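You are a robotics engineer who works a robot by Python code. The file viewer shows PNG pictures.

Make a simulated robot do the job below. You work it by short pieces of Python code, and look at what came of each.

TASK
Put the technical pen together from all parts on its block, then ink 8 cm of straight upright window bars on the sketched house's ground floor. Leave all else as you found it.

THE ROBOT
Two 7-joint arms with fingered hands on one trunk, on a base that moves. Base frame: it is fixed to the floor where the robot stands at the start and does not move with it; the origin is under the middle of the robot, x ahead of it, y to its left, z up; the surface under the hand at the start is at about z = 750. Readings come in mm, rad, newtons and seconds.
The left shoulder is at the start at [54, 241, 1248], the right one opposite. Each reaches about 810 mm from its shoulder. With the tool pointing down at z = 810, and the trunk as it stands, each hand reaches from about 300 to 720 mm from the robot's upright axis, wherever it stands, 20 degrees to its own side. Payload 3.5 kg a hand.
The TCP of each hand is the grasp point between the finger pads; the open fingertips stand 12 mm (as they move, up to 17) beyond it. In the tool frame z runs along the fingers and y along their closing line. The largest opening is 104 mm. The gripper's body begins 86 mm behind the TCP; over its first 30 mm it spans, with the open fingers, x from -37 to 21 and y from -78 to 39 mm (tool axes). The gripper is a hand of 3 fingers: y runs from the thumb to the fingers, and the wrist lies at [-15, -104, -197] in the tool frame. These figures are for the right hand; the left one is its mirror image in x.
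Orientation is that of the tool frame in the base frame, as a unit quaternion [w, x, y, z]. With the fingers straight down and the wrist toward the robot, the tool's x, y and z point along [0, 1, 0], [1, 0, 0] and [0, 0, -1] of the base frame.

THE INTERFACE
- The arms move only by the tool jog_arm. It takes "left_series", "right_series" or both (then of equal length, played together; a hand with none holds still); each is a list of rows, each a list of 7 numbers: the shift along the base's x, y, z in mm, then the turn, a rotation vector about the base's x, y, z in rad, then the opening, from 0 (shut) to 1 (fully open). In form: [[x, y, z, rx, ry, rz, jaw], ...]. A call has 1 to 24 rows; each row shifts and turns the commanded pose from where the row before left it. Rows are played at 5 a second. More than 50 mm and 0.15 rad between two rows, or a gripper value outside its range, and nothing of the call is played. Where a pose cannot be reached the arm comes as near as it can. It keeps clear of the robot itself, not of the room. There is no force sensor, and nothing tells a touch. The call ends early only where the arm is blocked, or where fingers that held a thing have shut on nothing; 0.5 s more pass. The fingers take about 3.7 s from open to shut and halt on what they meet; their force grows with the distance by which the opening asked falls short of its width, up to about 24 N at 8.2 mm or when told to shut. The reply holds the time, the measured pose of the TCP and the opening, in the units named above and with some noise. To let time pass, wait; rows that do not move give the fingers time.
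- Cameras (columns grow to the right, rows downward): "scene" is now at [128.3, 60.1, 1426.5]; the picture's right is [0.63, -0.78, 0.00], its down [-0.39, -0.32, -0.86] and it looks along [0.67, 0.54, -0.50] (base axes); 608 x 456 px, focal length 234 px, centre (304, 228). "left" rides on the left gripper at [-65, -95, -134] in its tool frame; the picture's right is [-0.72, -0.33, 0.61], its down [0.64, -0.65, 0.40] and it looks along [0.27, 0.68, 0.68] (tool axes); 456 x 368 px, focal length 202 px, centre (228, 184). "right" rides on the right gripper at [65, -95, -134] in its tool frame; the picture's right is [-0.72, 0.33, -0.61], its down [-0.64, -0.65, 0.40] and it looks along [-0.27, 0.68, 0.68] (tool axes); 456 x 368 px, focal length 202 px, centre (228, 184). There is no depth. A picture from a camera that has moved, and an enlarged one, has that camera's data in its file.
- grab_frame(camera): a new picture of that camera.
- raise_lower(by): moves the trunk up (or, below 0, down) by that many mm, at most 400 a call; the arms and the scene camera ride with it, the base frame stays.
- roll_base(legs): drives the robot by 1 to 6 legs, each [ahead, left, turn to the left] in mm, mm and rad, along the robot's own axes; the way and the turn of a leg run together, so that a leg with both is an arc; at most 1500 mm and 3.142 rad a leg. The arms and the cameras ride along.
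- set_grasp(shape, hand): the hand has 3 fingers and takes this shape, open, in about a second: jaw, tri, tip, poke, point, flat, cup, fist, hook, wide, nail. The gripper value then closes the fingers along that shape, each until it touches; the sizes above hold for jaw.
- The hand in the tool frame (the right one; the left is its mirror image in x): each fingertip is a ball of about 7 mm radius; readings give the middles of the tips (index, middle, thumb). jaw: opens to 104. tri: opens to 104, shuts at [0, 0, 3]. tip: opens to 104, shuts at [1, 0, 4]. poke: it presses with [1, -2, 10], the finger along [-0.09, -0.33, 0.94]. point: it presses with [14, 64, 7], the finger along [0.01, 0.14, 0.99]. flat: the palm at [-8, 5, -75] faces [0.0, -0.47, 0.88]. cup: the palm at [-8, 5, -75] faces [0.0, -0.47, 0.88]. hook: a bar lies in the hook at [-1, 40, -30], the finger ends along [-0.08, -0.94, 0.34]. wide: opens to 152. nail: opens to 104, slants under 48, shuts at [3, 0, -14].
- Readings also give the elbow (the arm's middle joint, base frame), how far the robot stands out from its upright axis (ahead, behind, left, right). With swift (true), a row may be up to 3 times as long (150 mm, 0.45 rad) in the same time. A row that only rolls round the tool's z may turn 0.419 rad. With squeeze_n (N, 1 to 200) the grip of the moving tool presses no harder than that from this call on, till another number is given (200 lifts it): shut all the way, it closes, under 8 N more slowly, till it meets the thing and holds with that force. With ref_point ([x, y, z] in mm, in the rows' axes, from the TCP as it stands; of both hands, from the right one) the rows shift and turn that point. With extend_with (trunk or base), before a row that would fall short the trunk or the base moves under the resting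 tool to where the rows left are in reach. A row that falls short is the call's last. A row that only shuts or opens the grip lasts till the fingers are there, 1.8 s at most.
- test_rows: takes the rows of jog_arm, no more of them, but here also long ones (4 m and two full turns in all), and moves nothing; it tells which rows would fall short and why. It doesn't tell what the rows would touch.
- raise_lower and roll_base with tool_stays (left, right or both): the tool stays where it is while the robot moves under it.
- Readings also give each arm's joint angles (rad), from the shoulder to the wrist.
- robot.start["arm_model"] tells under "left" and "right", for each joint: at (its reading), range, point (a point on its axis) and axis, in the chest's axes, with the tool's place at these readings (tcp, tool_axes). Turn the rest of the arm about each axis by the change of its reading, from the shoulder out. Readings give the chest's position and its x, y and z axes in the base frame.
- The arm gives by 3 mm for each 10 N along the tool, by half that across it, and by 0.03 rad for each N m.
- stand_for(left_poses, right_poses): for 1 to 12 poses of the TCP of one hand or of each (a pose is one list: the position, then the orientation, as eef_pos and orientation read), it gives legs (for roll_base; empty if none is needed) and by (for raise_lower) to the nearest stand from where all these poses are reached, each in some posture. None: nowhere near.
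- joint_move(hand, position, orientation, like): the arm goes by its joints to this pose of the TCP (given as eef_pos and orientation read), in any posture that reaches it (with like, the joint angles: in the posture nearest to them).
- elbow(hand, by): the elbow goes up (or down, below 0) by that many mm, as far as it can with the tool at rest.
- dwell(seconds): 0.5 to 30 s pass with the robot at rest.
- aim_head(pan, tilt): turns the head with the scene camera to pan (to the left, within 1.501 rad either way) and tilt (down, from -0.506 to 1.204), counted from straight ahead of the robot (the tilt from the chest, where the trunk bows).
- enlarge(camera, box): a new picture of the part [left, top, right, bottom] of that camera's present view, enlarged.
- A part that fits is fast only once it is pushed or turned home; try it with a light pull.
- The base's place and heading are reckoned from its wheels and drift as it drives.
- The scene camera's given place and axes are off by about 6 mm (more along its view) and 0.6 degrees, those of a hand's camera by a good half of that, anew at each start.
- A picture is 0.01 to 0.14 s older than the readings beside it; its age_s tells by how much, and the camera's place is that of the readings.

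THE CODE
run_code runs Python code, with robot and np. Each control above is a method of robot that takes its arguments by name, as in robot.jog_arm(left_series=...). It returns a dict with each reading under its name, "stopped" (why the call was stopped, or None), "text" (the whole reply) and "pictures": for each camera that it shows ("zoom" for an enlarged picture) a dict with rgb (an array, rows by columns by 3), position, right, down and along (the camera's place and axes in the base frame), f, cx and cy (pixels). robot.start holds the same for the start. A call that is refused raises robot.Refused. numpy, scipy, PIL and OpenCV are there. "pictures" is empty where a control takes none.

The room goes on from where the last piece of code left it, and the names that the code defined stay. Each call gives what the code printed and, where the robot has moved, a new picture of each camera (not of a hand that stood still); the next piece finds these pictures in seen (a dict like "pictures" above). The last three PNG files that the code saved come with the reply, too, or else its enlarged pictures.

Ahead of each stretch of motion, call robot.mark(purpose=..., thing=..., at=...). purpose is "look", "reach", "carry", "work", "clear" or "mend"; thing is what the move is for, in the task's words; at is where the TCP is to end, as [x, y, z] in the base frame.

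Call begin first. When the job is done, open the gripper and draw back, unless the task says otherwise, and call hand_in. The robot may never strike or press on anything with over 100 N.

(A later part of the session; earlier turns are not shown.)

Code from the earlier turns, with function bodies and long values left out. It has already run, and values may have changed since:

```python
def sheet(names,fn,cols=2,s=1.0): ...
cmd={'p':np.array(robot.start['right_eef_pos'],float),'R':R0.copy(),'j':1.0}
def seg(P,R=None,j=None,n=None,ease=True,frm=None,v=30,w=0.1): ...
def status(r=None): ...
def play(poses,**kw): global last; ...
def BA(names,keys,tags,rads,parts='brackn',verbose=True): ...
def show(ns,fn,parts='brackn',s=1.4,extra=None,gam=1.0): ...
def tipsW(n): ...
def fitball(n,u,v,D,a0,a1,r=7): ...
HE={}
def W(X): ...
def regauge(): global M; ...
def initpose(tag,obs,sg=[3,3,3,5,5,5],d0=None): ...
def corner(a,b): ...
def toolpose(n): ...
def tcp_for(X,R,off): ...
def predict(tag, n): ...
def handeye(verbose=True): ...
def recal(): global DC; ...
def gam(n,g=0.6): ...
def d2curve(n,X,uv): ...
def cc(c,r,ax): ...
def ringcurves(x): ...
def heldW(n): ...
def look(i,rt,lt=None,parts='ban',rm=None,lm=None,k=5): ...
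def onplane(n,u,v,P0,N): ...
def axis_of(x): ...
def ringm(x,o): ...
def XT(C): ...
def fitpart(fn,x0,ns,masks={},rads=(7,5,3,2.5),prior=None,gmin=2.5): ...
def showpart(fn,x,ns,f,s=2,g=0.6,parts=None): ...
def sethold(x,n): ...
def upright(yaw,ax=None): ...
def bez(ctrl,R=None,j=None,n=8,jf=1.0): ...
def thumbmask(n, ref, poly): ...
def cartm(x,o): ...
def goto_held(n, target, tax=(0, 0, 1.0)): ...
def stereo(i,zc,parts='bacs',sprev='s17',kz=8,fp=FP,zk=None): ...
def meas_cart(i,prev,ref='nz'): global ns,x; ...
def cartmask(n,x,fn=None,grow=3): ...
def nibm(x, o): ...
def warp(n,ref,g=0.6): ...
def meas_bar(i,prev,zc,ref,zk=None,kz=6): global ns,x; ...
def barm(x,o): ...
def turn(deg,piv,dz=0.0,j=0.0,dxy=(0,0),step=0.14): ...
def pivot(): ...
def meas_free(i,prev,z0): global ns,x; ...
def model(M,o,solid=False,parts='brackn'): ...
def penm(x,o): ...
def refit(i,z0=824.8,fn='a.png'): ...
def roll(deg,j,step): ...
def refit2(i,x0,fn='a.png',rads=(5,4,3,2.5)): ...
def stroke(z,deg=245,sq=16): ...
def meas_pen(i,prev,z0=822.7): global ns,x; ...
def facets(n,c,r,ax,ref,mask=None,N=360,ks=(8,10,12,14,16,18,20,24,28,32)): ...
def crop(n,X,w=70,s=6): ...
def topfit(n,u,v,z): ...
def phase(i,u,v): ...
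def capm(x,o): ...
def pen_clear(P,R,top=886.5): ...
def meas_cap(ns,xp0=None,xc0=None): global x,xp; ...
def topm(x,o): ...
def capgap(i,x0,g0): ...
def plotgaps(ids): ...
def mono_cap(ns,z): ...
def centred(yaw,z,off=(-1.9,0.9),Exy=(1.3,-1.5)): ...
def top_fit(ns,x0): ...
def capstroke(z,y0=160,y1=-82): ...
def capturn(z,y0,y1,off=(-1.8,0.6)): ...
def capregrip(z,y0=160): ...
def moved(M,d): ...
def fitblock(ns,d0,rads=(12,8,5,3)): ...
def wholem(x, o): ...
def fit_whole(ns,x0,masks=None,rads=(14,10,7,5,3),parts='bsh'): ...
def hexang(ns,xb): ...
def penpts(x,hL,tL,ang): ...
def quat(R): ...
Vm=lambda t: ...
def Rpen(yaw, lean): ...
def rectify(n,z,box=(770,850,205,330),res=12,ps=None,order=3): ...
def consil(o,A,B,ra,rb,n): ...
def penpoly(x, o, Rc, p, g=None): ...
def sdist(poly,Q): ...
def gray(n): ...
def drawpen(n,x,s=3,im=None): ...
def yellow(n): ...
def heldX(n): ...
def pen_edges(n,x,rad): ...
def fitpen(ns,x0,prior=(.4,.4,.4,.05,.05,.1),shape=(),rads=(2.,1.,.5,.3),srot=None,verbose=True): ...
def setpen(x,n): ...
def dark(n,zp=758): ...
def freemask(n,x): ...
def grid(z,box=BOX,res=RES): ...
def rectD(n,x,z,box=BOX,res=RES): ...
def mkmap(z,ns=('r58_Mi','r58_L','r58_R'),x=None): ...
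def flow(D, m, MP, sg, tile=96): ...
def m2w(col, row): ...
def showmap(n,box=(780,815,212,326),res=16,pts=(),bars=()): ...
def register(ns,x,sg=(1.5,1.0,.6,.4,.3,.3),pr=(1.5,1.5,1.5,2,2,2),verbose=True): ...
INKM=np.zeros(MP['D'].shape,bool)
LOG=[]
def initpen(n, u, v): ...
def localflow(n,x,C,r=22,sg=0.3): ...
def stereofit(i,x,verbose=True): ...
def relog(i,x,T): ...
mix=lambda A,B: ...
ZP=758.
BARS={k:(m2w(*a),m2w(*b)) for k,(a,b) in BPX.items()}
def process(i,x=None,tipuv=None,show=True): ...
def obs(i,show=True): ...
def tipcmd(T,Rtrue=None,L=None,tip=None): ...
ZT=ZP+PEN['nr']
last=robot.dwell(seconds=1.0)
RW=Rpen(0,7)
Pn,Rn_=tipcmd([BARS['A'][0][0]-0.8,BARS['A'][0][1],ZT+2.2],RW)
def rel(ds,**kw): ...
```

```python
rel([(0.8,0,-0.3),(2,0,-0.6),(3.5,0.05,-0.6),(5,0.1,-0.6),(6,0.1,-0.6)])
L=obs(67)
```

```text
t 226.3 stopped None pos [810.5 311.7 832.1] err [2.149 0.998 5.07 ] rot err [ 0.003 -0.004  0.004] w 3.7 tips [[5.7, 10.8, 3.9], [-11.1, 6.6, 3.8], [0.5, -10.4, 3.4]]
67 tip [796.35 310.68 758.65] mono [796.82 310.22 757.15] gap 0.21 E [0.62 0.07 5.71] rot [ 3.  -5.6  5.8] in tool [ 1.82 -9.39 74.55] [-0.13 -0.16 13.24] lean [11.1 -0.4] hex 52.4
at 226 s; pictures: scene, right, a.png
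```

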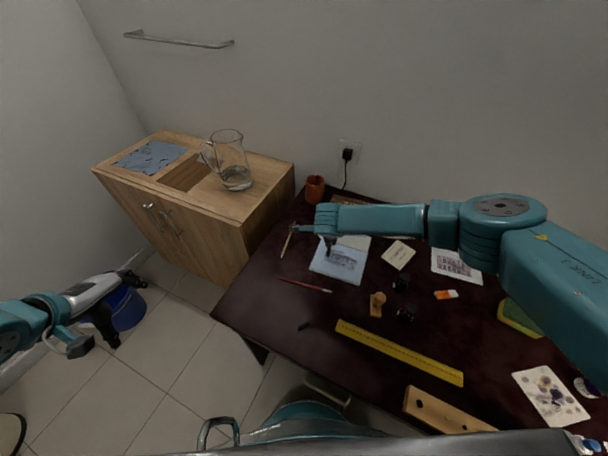

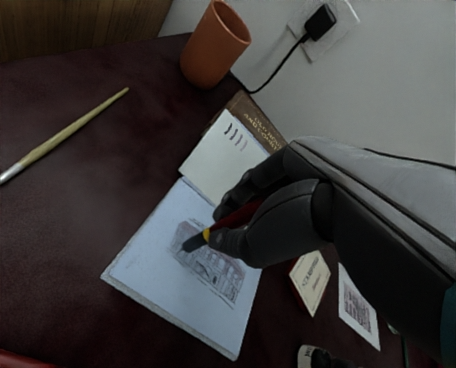

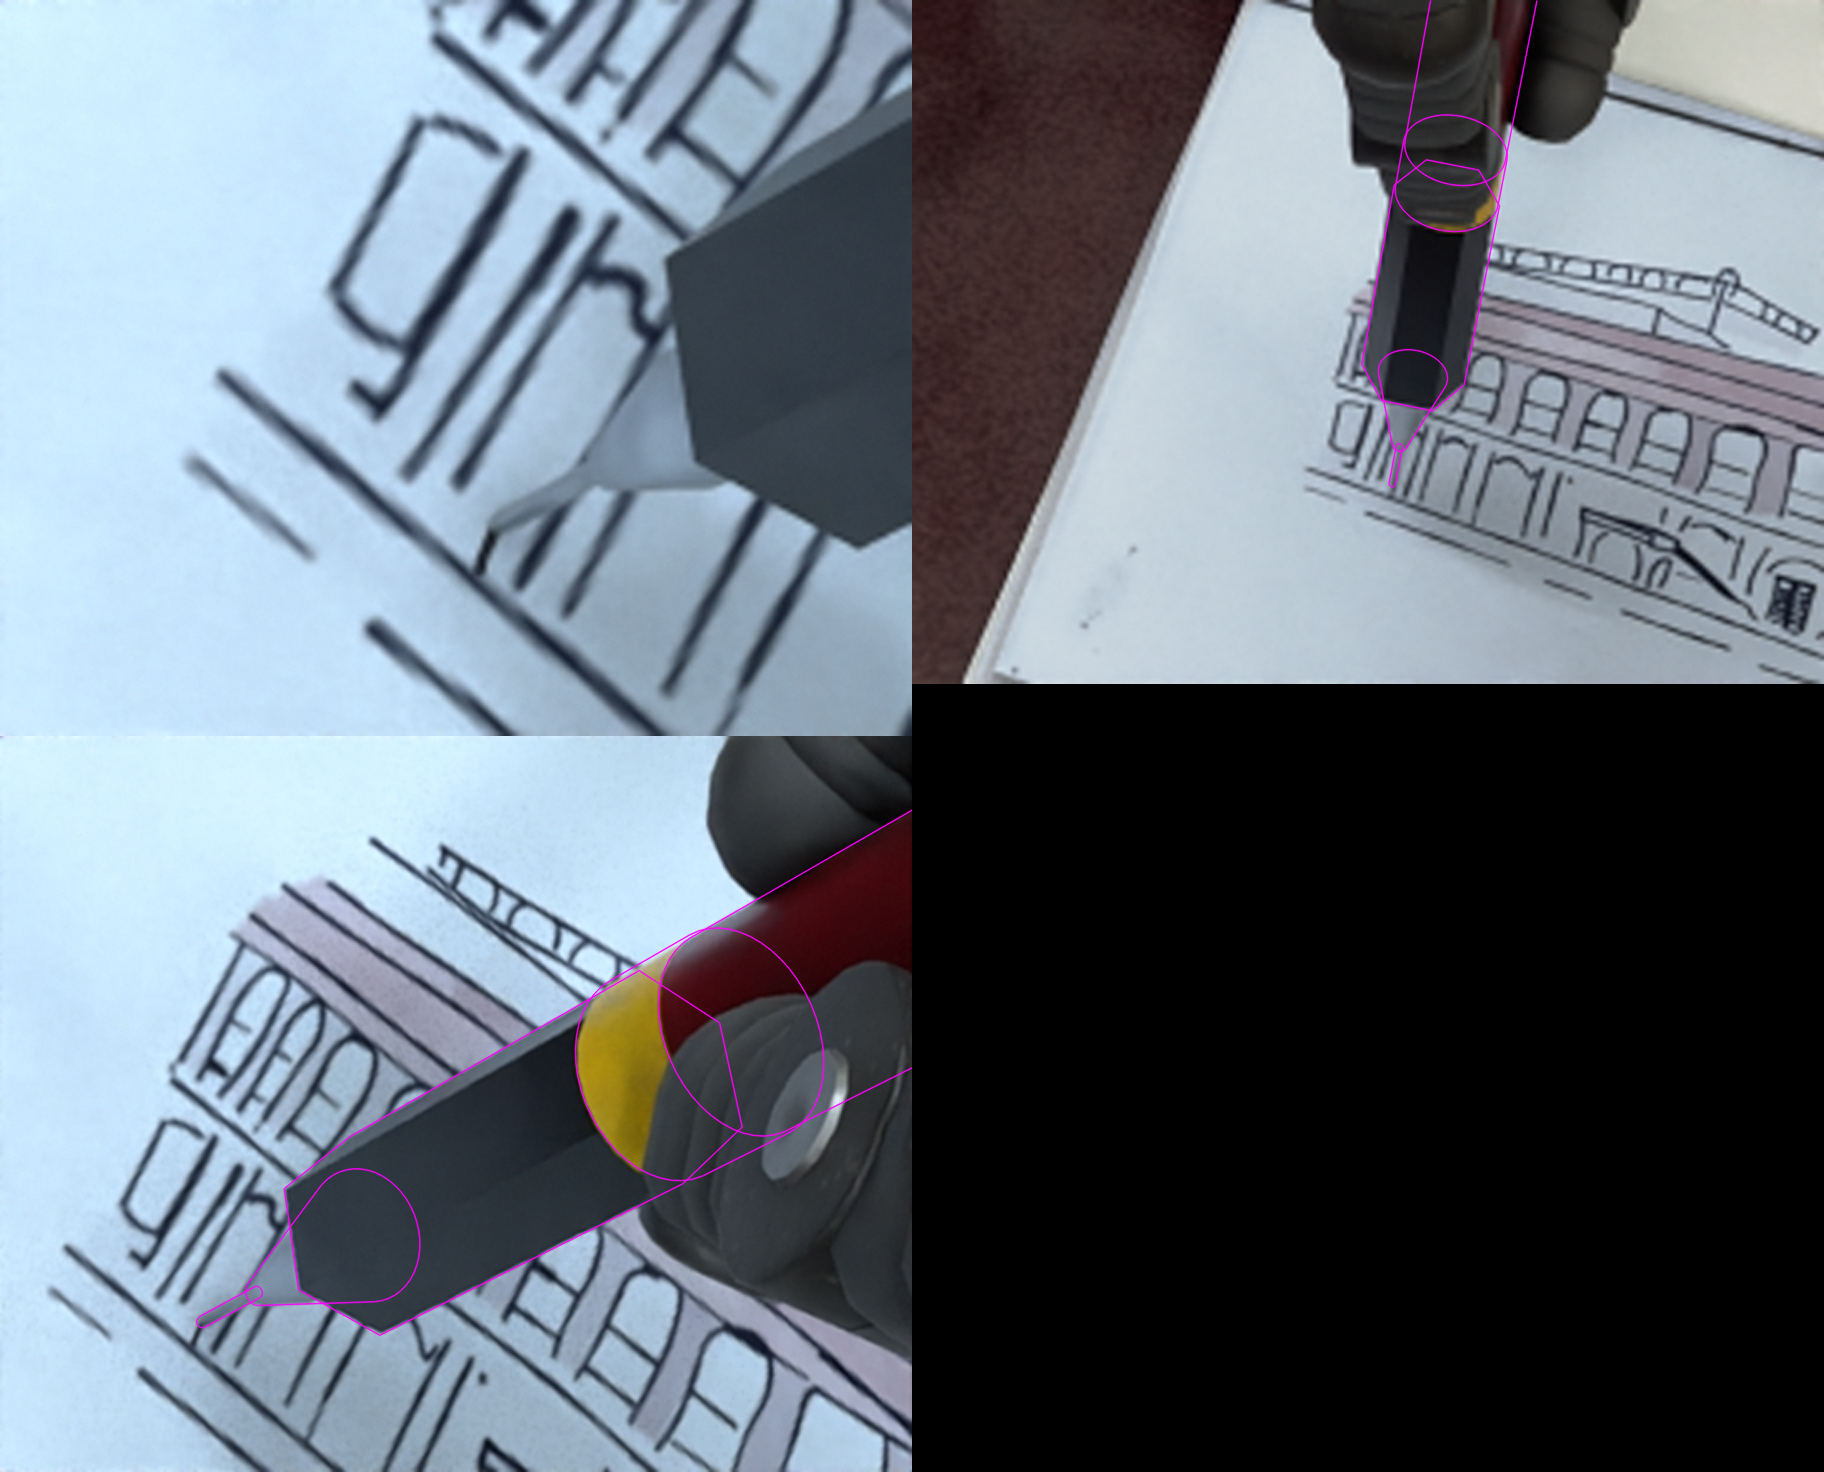

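```python
rel([(1.2,0,0),(2.7,0,0),(4.2,0,0),(5.7,0,0),(6.7,0,0)])
L=obs(68)
```

```text
t 227.6 stopped None pos [816.2 309.8 831.7] err [ 1.149 -0.902  4.67 ] rot err [ 0.    -0.007  0.004] w 4.5 tips [[5.7, 10.8, 3.9], [-11.1, 6.6, 3.8], [0.5, -10.4, 3.4]]
68 tip [804.4  310.56 758.8 ] mono [804.8  310.19 757.62] gap 0.37 E [0.49 0.06 5.64] rot [ 3.  -7.   4.8] in tool [ 1.69 -8.02 74.25] [-0.    0.15 12.78] lean [10.  -0.1] hex 53.5
at 228 s; pictures: scene, right, a.png
```

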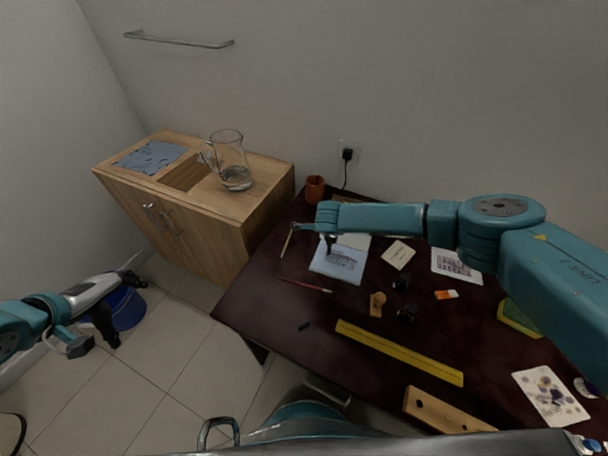

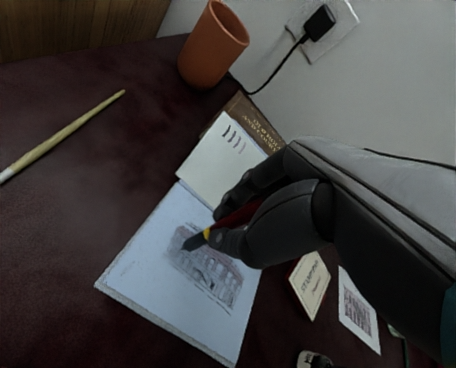

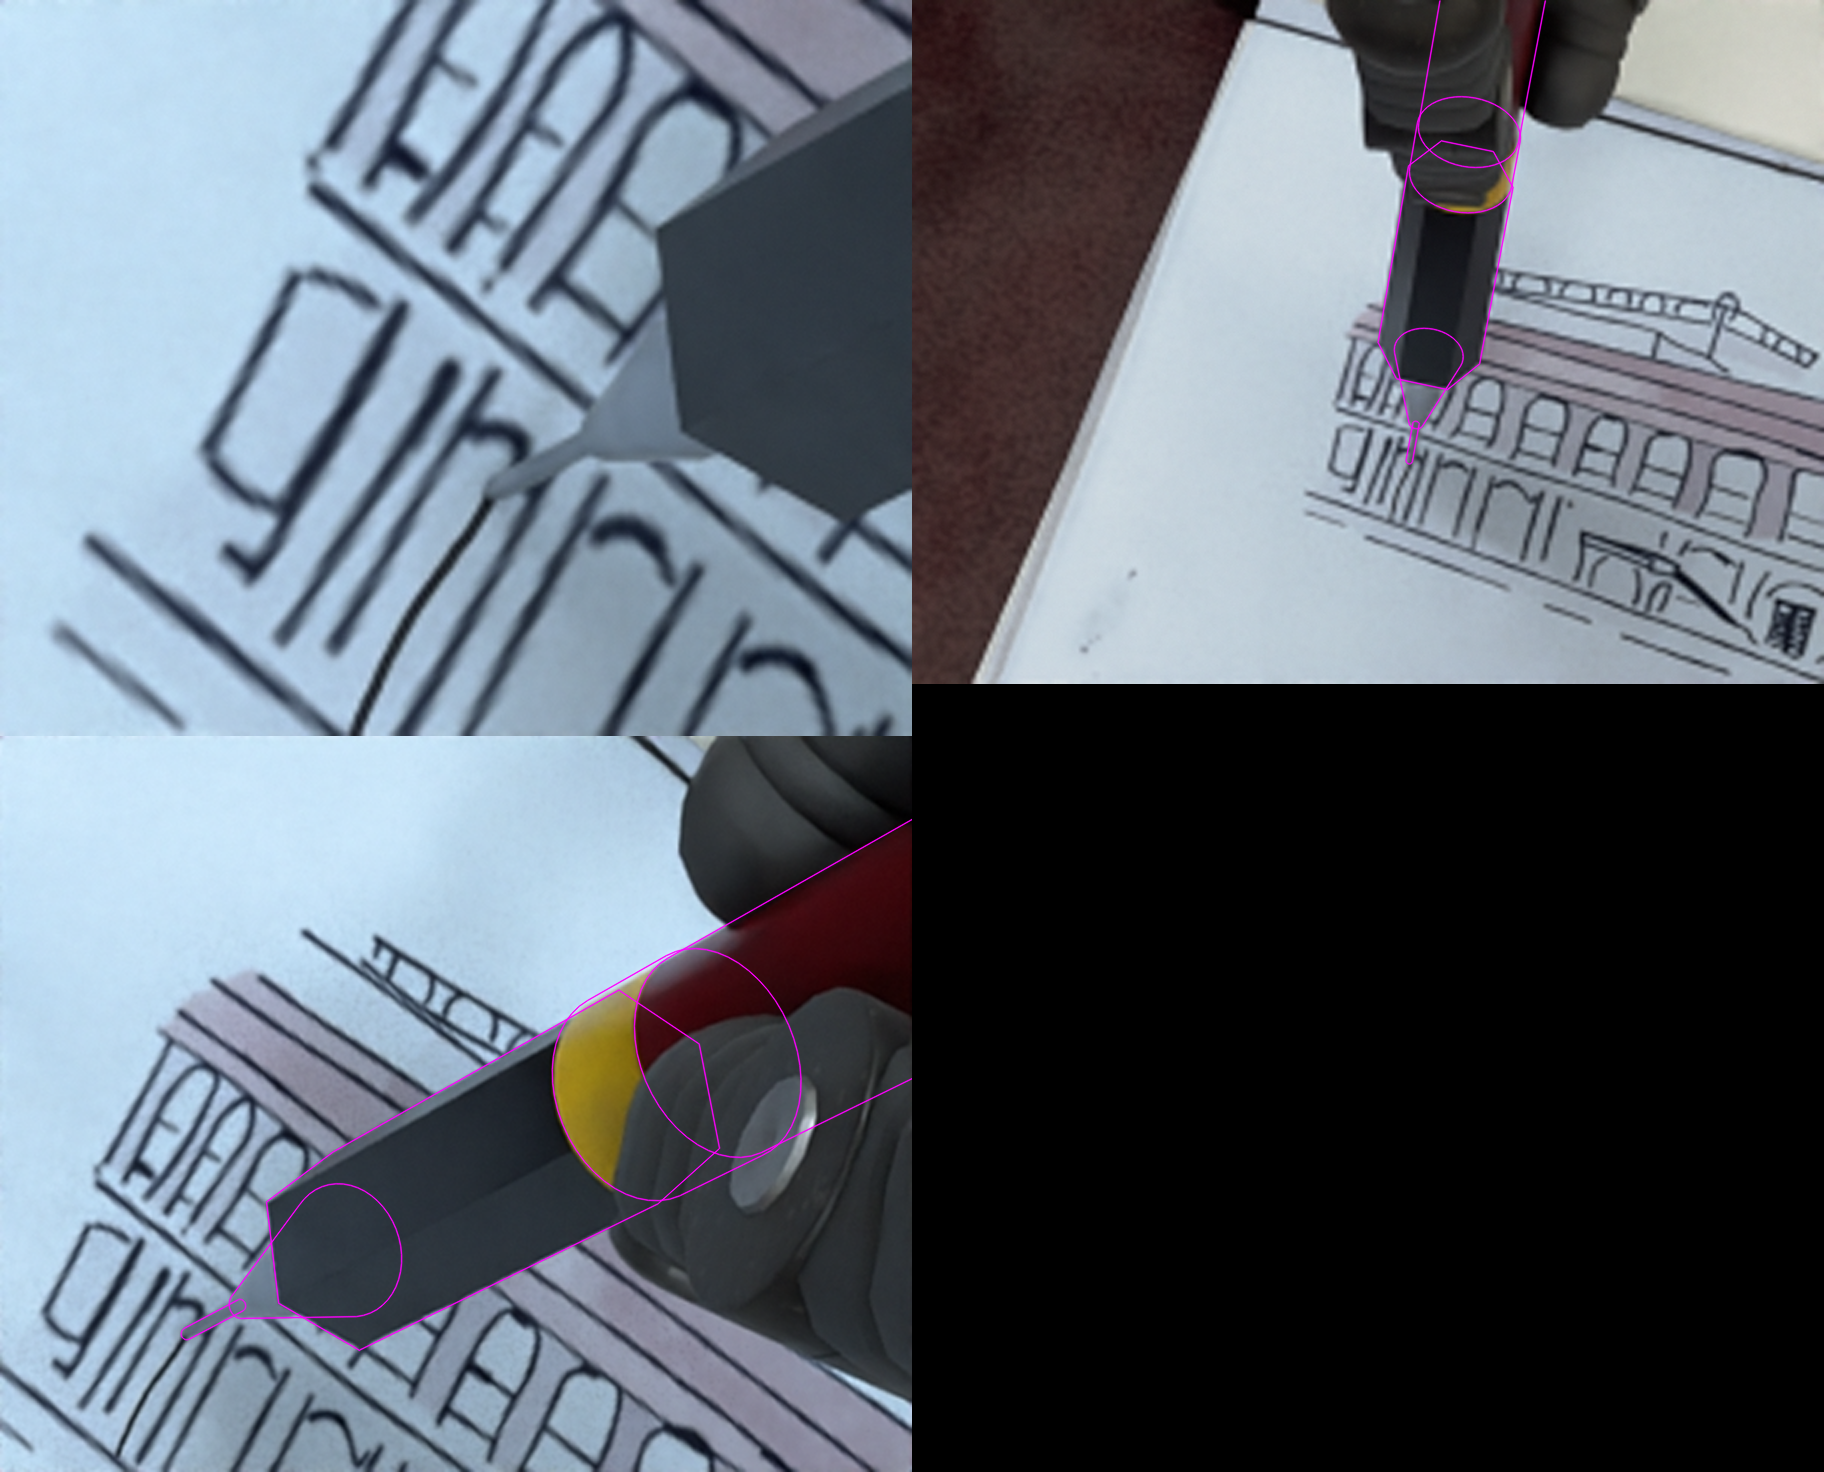

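```python
L66=[l for l in LOG if l['i']==66][0];OFF=L66['cp']-np.r_[L66['T'][:2],0]   # command that puts the free tip on the paper at (x,y)
def transit(p_end,start,OFF):
    s=np.r_[start[:2],0]+OFF;a=p_end+[0,0,1.2];b=p_end+[-0.3,0,3.0];c=s+[-4.5,0,3.2];n=max(3,int(np.linalg.norm(c-b)/9)+2)
    mid=[b+(c-b)*(t*t*(3-2*t)*.5+.5*t)+[0,0,1.5*np.sin(np.pi*t)] for t in np.arange(1,n+1)/n]
    return [a,b]+mid+[s+[-3.2,0,2.1],s+[-1.8,0,1.3]]
def inkview(ns,box=(780,815,212,326),res=16):
    return [showmap(n,box,res) for n in ns]
play([(p,cmd['R'],0.0) for p in transit(cmd['p'],[794.5,304.15],OFF)])
L=obs(69);sheet(inkview(['r69_pen','r69_tip'],(785,815,285,325),24),'b.png')
```

```text
t 229.7 stopped None pos [800.9 304.8 833. ] err [0.418 0.468 4.07 ] rot err [ 0.    -0.007  0.004] w 4.5 tips [[5.7, 10.8, 3.9], [-11.1, 6.6, 3.8], [0.5, -10.4, 3.4]]
69 tip [792.06 304.48 759.8 ] mono [792.44 304.13 758.68] gap 1.37 E [0.61 0.29 5.21] rot [ 2.6 -6.6  5.3] in tool [ 1.79 -5.87 74.64] [ 0.08  0.3  12.94] lean [ 8.1 -0.1] hex 54.1
at 230 s; pictures: scene, right, a.png, b.png
```

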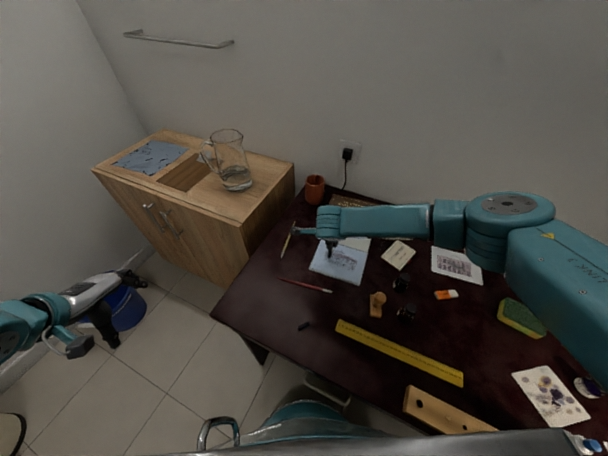

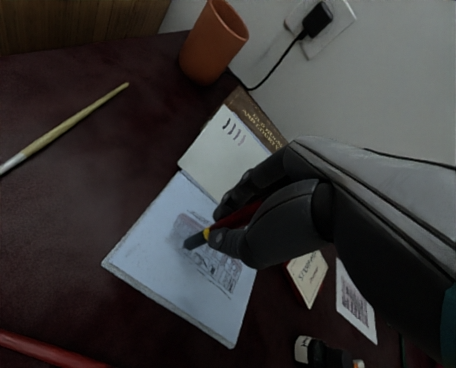

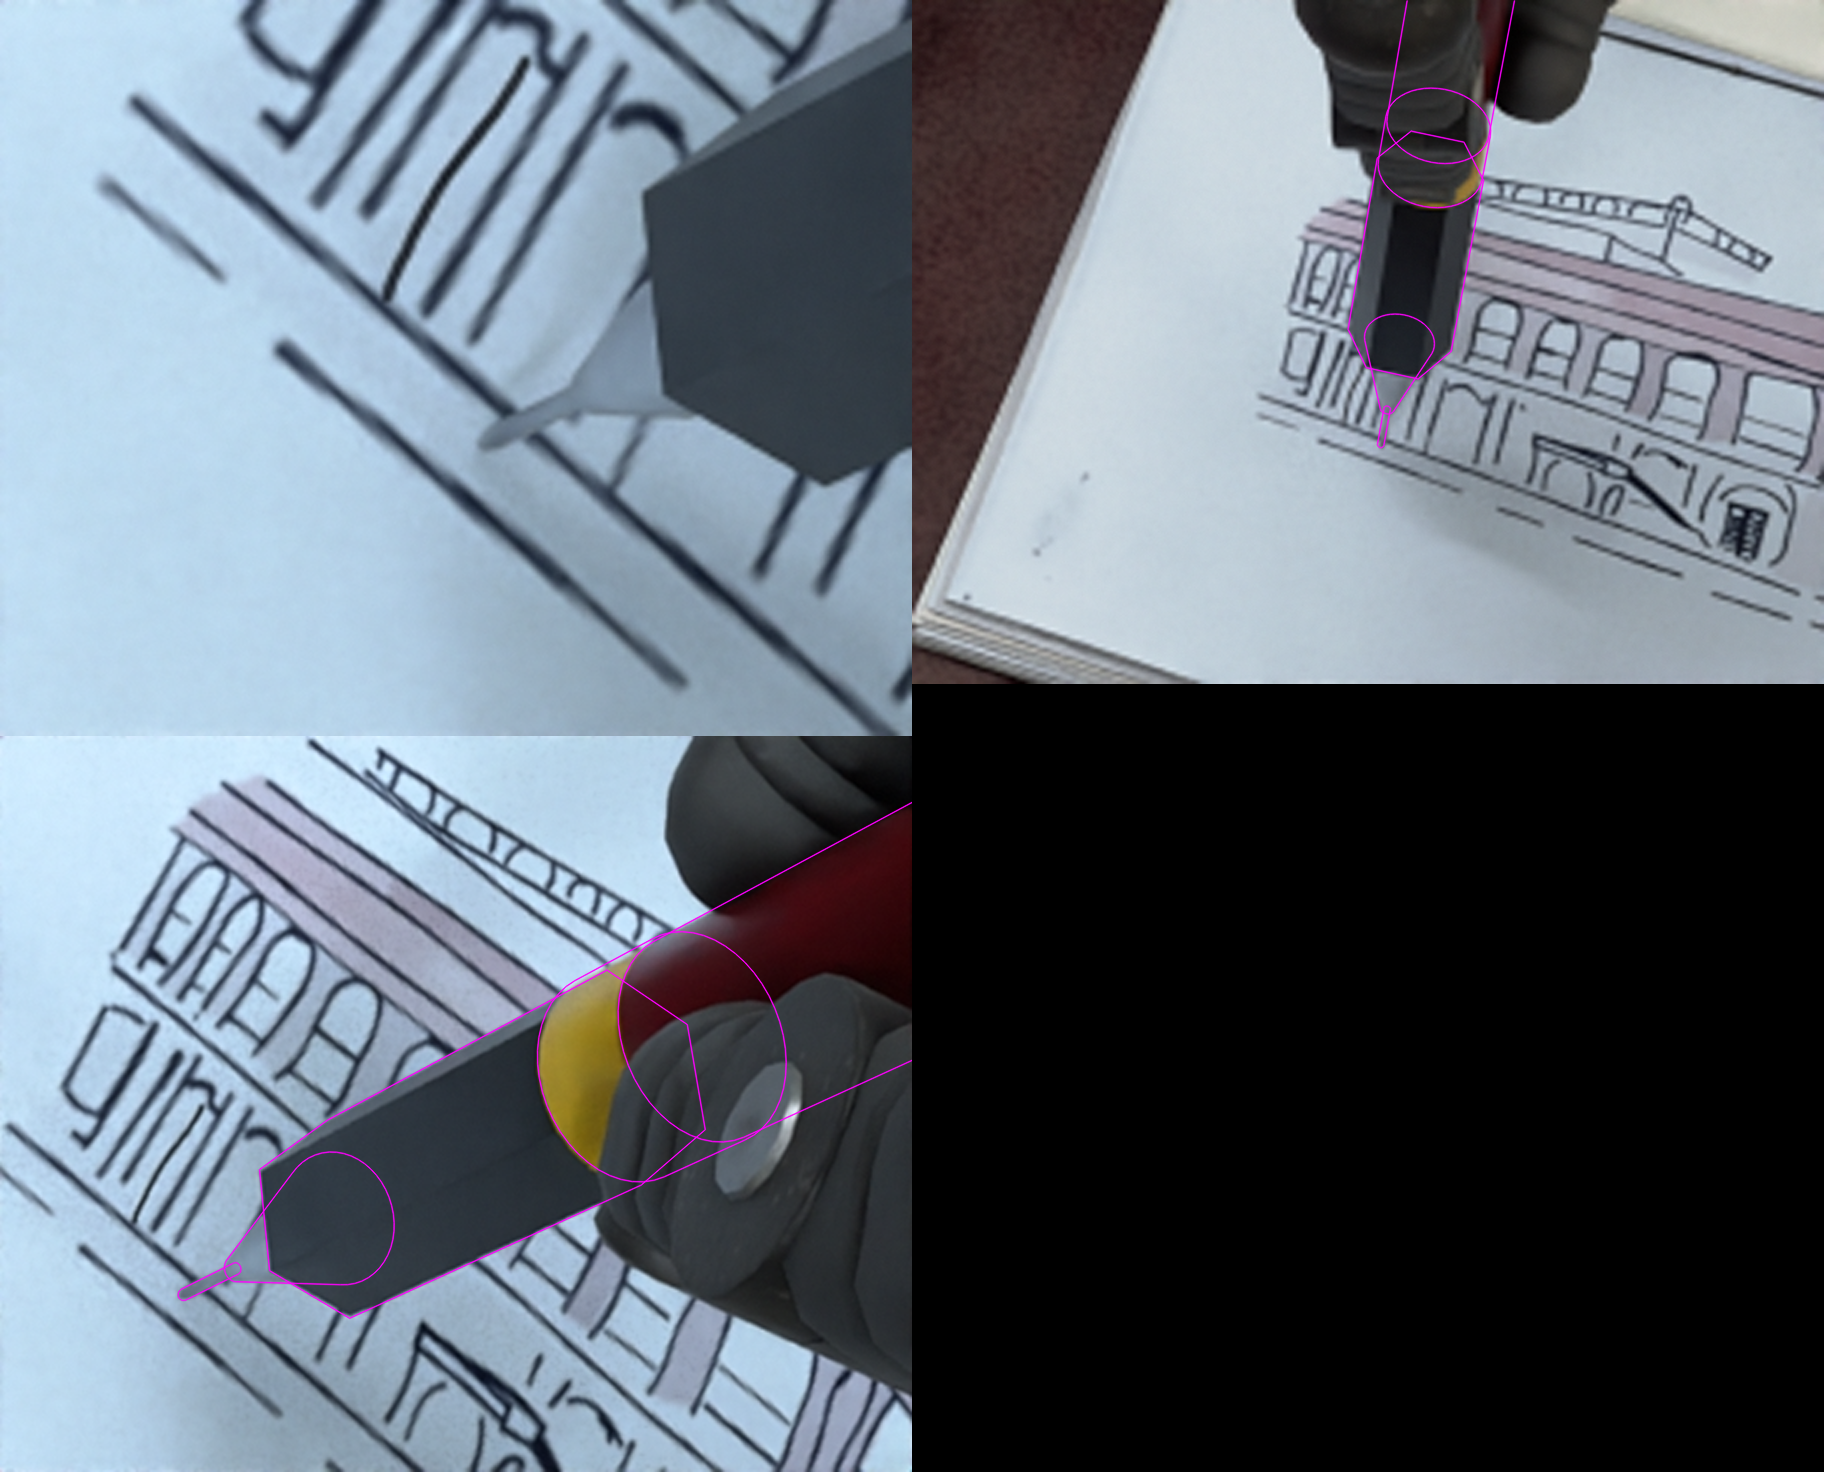

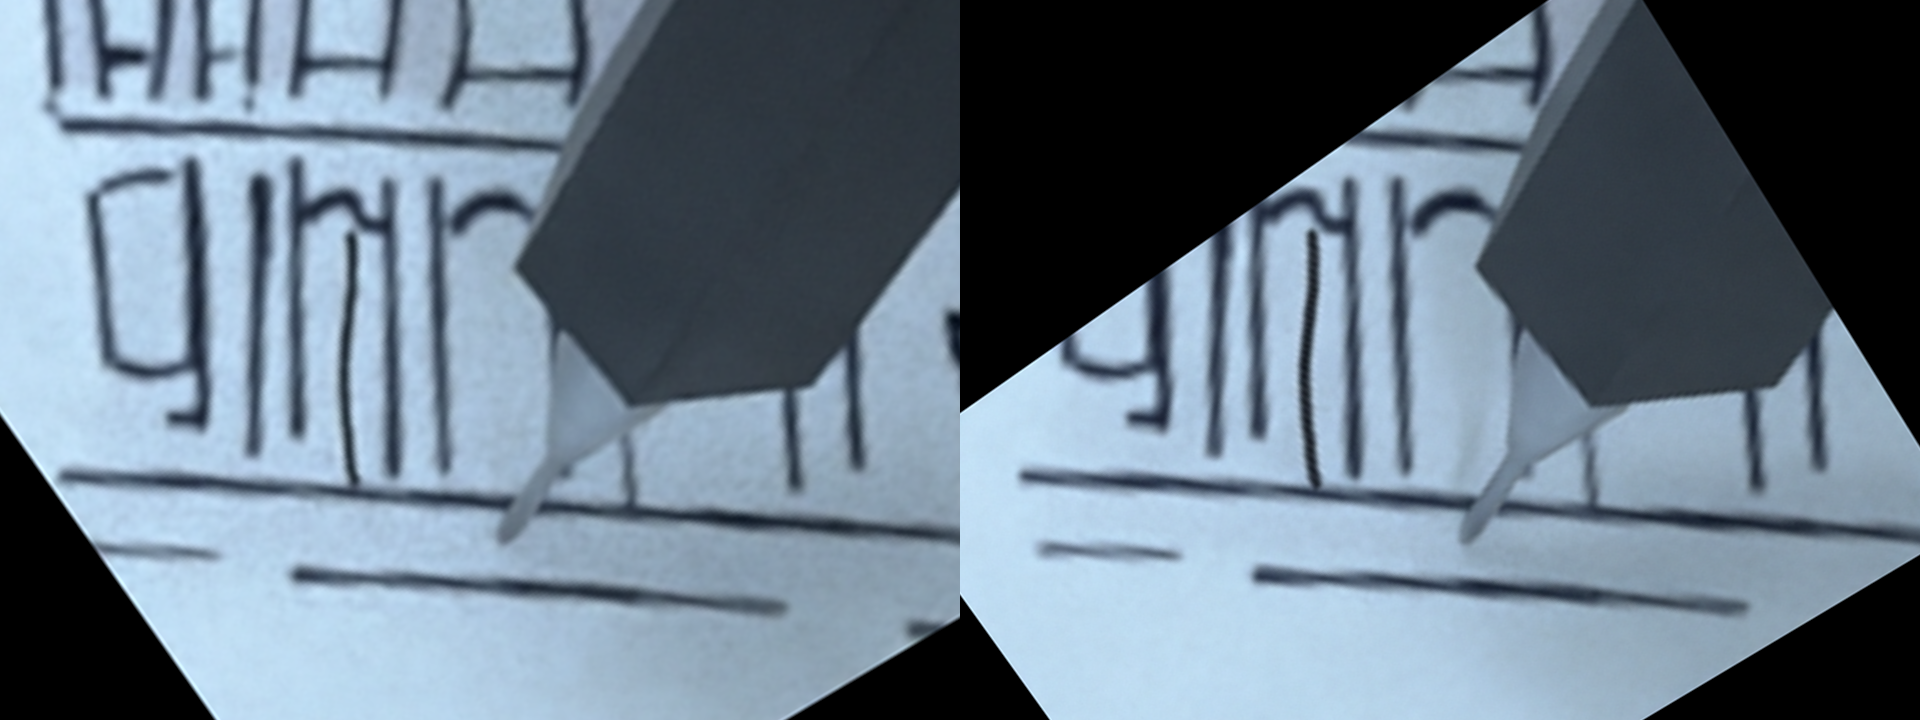

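```python
def ground(y): return np.interp(y,[220,230,243.7,246,322],[788.3,788.9,789.7,789.6,795.25])
def stroke(y,x0,x1,press=0.7,L=None,dy=0.0):
    L=L or LOG[-1];T=L['T'];gap=T[2]-ZT-0.25;OFF=cmd['p']-np.r_[T[:2],gap]
    e=x1+1.2;n=int(np.ceil((e-x0-1.2)/1.7));xs=np.linspace(x0+1.2,e,n+1)
    pts=[np.array([(T[0]+x0)/2,(T[1]+3*y)/4,gap*0.4]),np.array([x0-0.1,y,-0.2])]+[np.array([x,y+dy*(x-x0)/(e-x0),-press]) for x in xs]
    return [p+OFF for p in pts+[pts[-1]]],OFF
def addink(y):
    Gd=grid(ZP);INKM[(np.abs(Gd[...,1]-y)<0.9)&(Gd[...,0]>ground(y))&(Gd[...,0]<ground(y)+13)]=True
addink(310.5)
pts,OFF=stroke(304.2,ground(304.2)+0.6,806.0)
pts+=transit(pts[-1],[ground(297)+0.6,297.0],OFF)
robot.mark(purpose="work",thing="window bars on the ground floor",at=[float(v) for v in pts[-1]+HE['e']])
play([(p,cmd['R'],0.0) for p in pts]);addink(304.2)
L=obs(70);sheet(inkview(['r70_pen','r70_tip'],(785,815,280,320),24),'b.png')
```

```text
t 233.8 stopped None pos [801.6 298.7 833.4] err [0.988 1.849 4.285] rot err [ 0.    -0.007  0.004] w 4.5 tips [[5.7, 10.8, 3.9], [-11.1, 6.6, 3.8], [0.5, -10.4, 3.4]]
70 tip [791.36 297.43 760.06] mono [791.74 297.09 758.95] gap 1.63 E [0.24 0.65 5.13] rot [ 2.7 -6.9  5.1] in tool [ 1.85 -6.36 74.5 ] [ 0.13  0.22 12.84] lean [ 8.5 -0.1] hex 53.9
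at 234 s; pictures: scene, right, a.png, b.png
```

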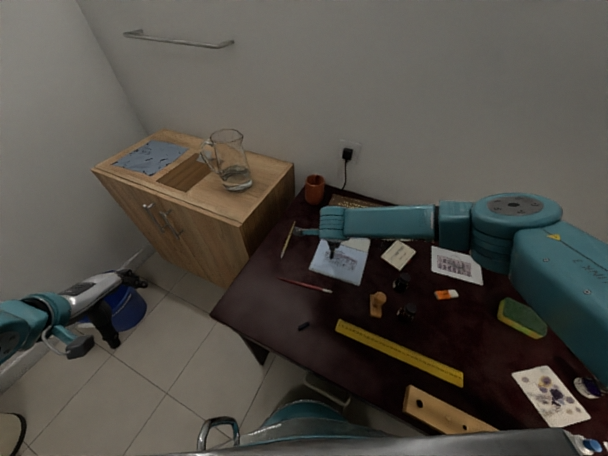

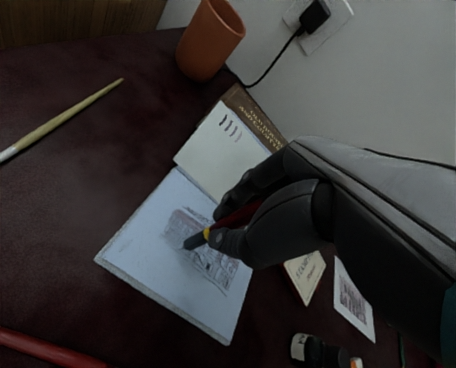

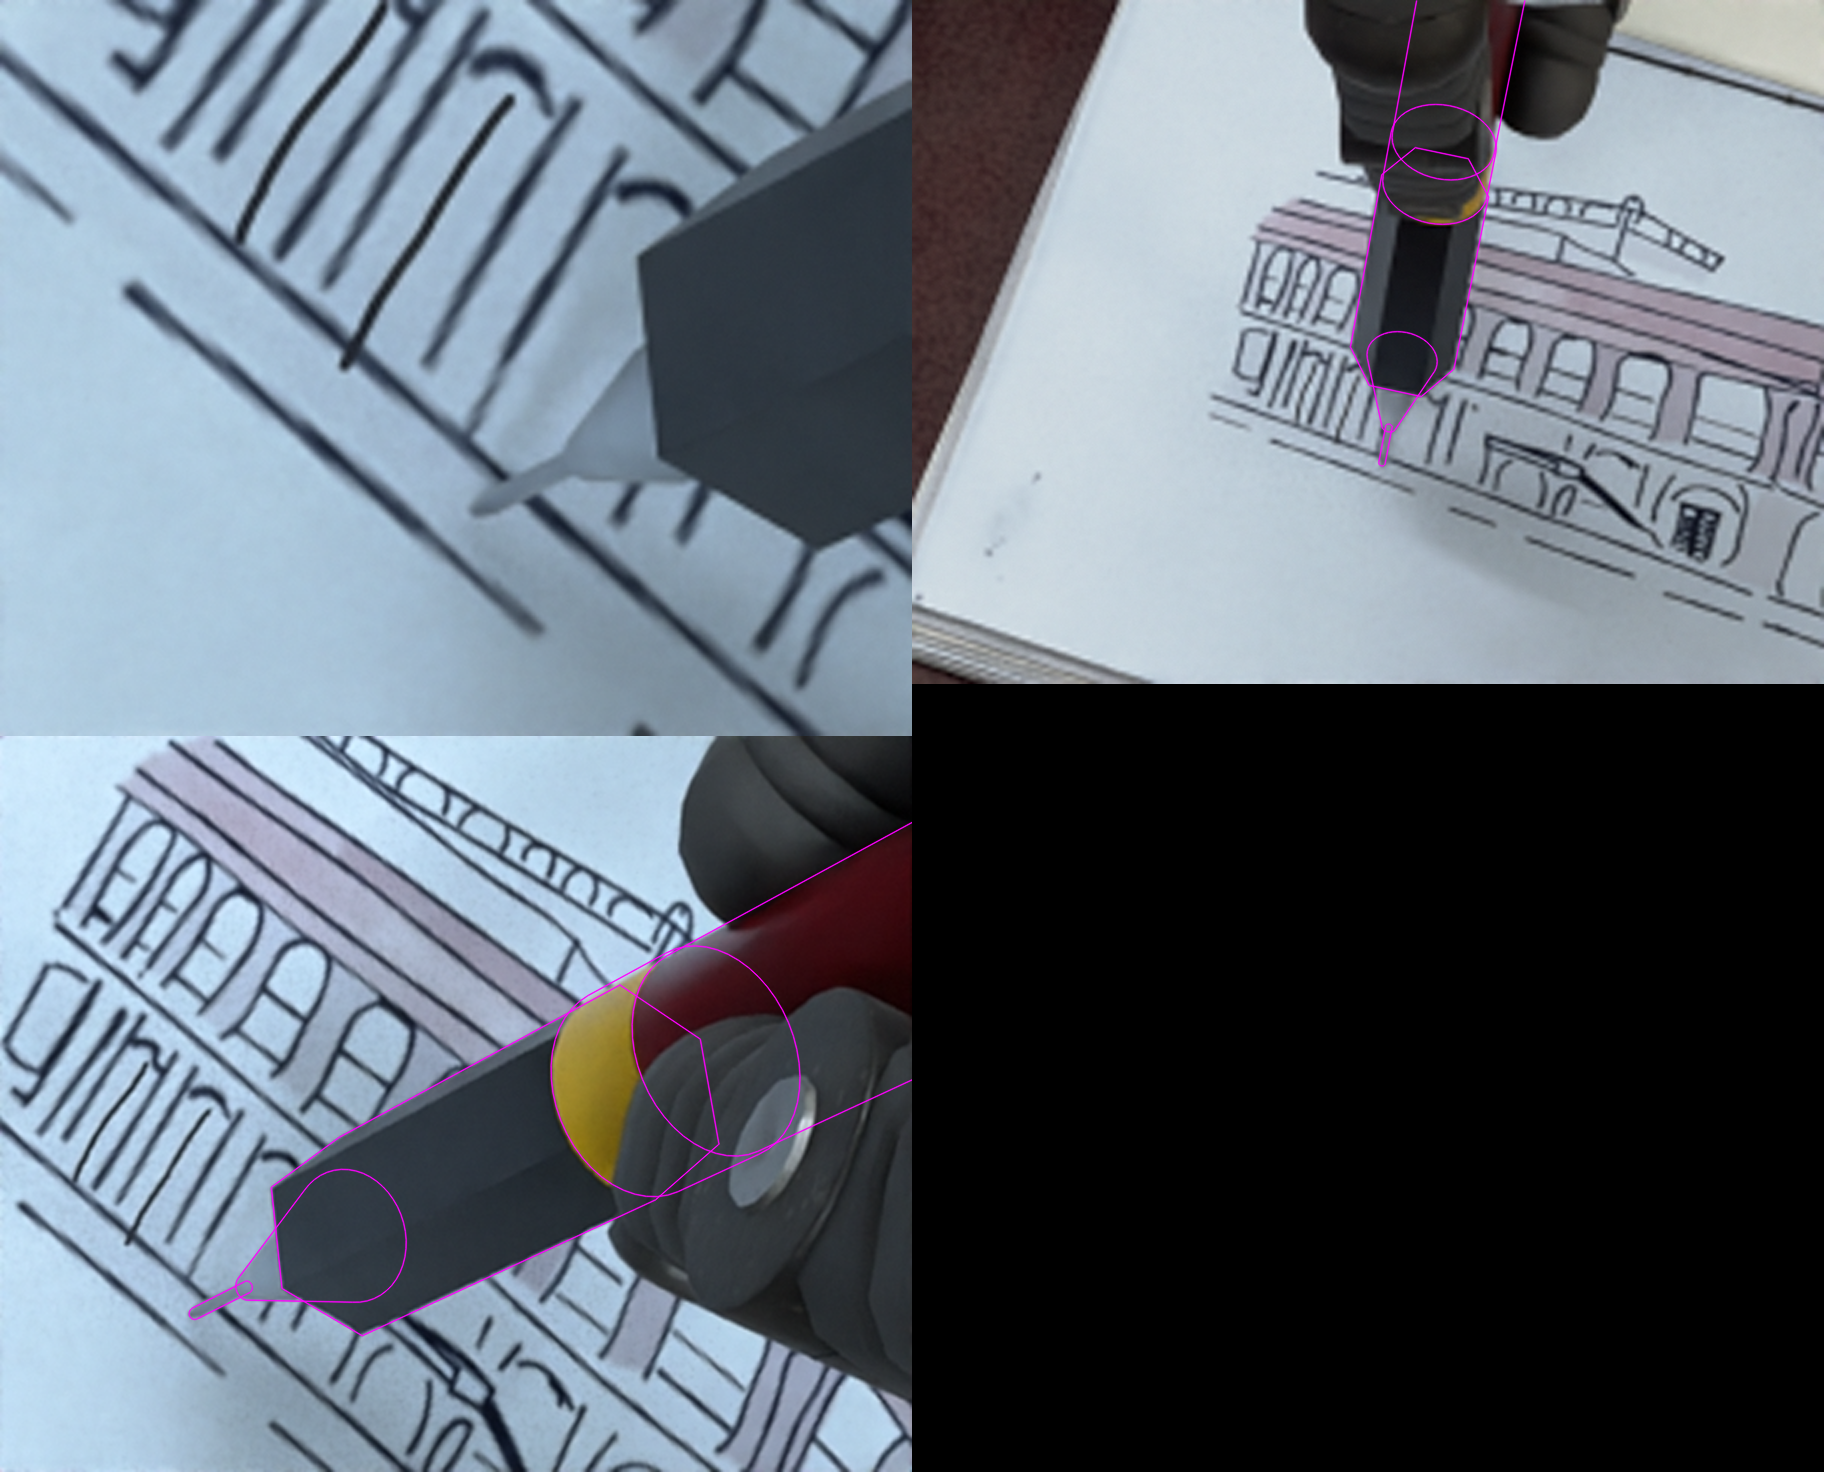

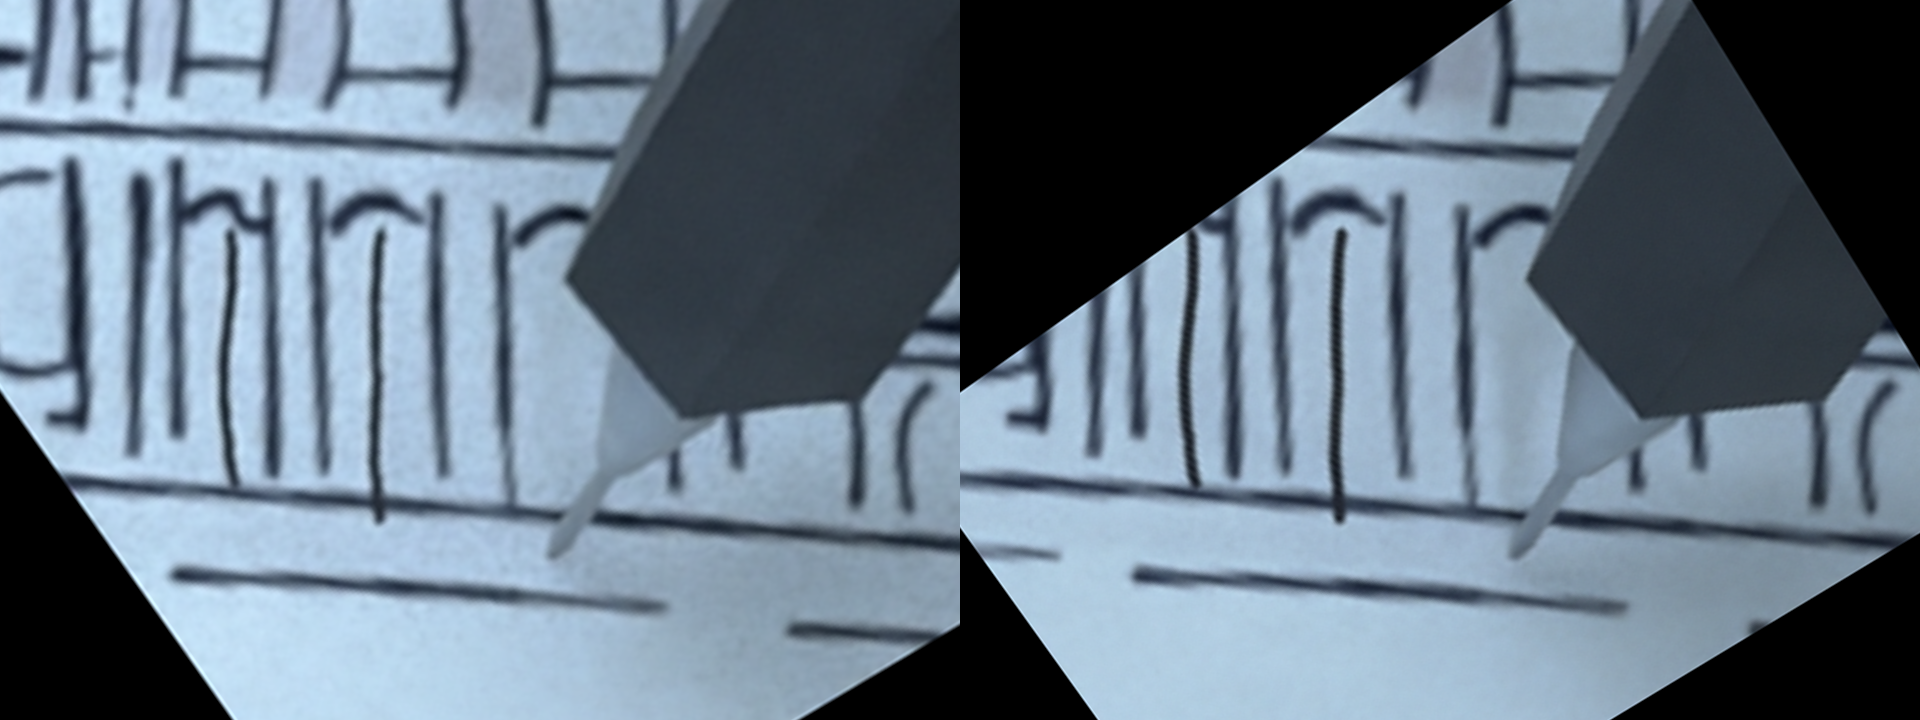

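```python
def bar(y,x1,ynext,x0=None,press=0.7):
    x0=ground(y)+0.7 if x0 is None else x0
    pts,OFF=stroke(y,x0+1.5,x1+0.6,press)
    if ynext is not None: pts+=transit(pts[-1],[ground(ynext)+0.7+1.8,ynext-0.35],OFF)
    robot.mark(purpose="work",thing="window bars on the ground floor",at=[float(v) for v in pts[-1]+HE['e']])
    play([(p,cmd['R'],0.0) for p in pts]);addink(y)
bar(297.1,805.4,293.9)
L=obs(71);sheet(inkview(['r71_pen','r71_tip'],(785,815,275,315),24),'b.png')
```

```text
t 237.6 stopped None pos [804.5 295.5 833.3] err [1.389 2.534 4.26 ] rot err [ 0.    -0.007  0.004] w 4.5 tips [[5.7, 10.8, 3.9], [-11.1, 6.6, 3.8], [0.5, -10.4, 3.4]]
71 tip [794.03 293.47 760.07] mono [794.34 293.18 759.18] gap 1.64 E [0.87 0.68 5.22] rot [ 2.3 -6.8  4.8] in tool [ 1.78 -6.82 74.52] [ 0.08  0.28 12.93] lean [ 9.  -0.1] hex 54.5
at 238 s; pictures: scene, right, a.png, b.png
```

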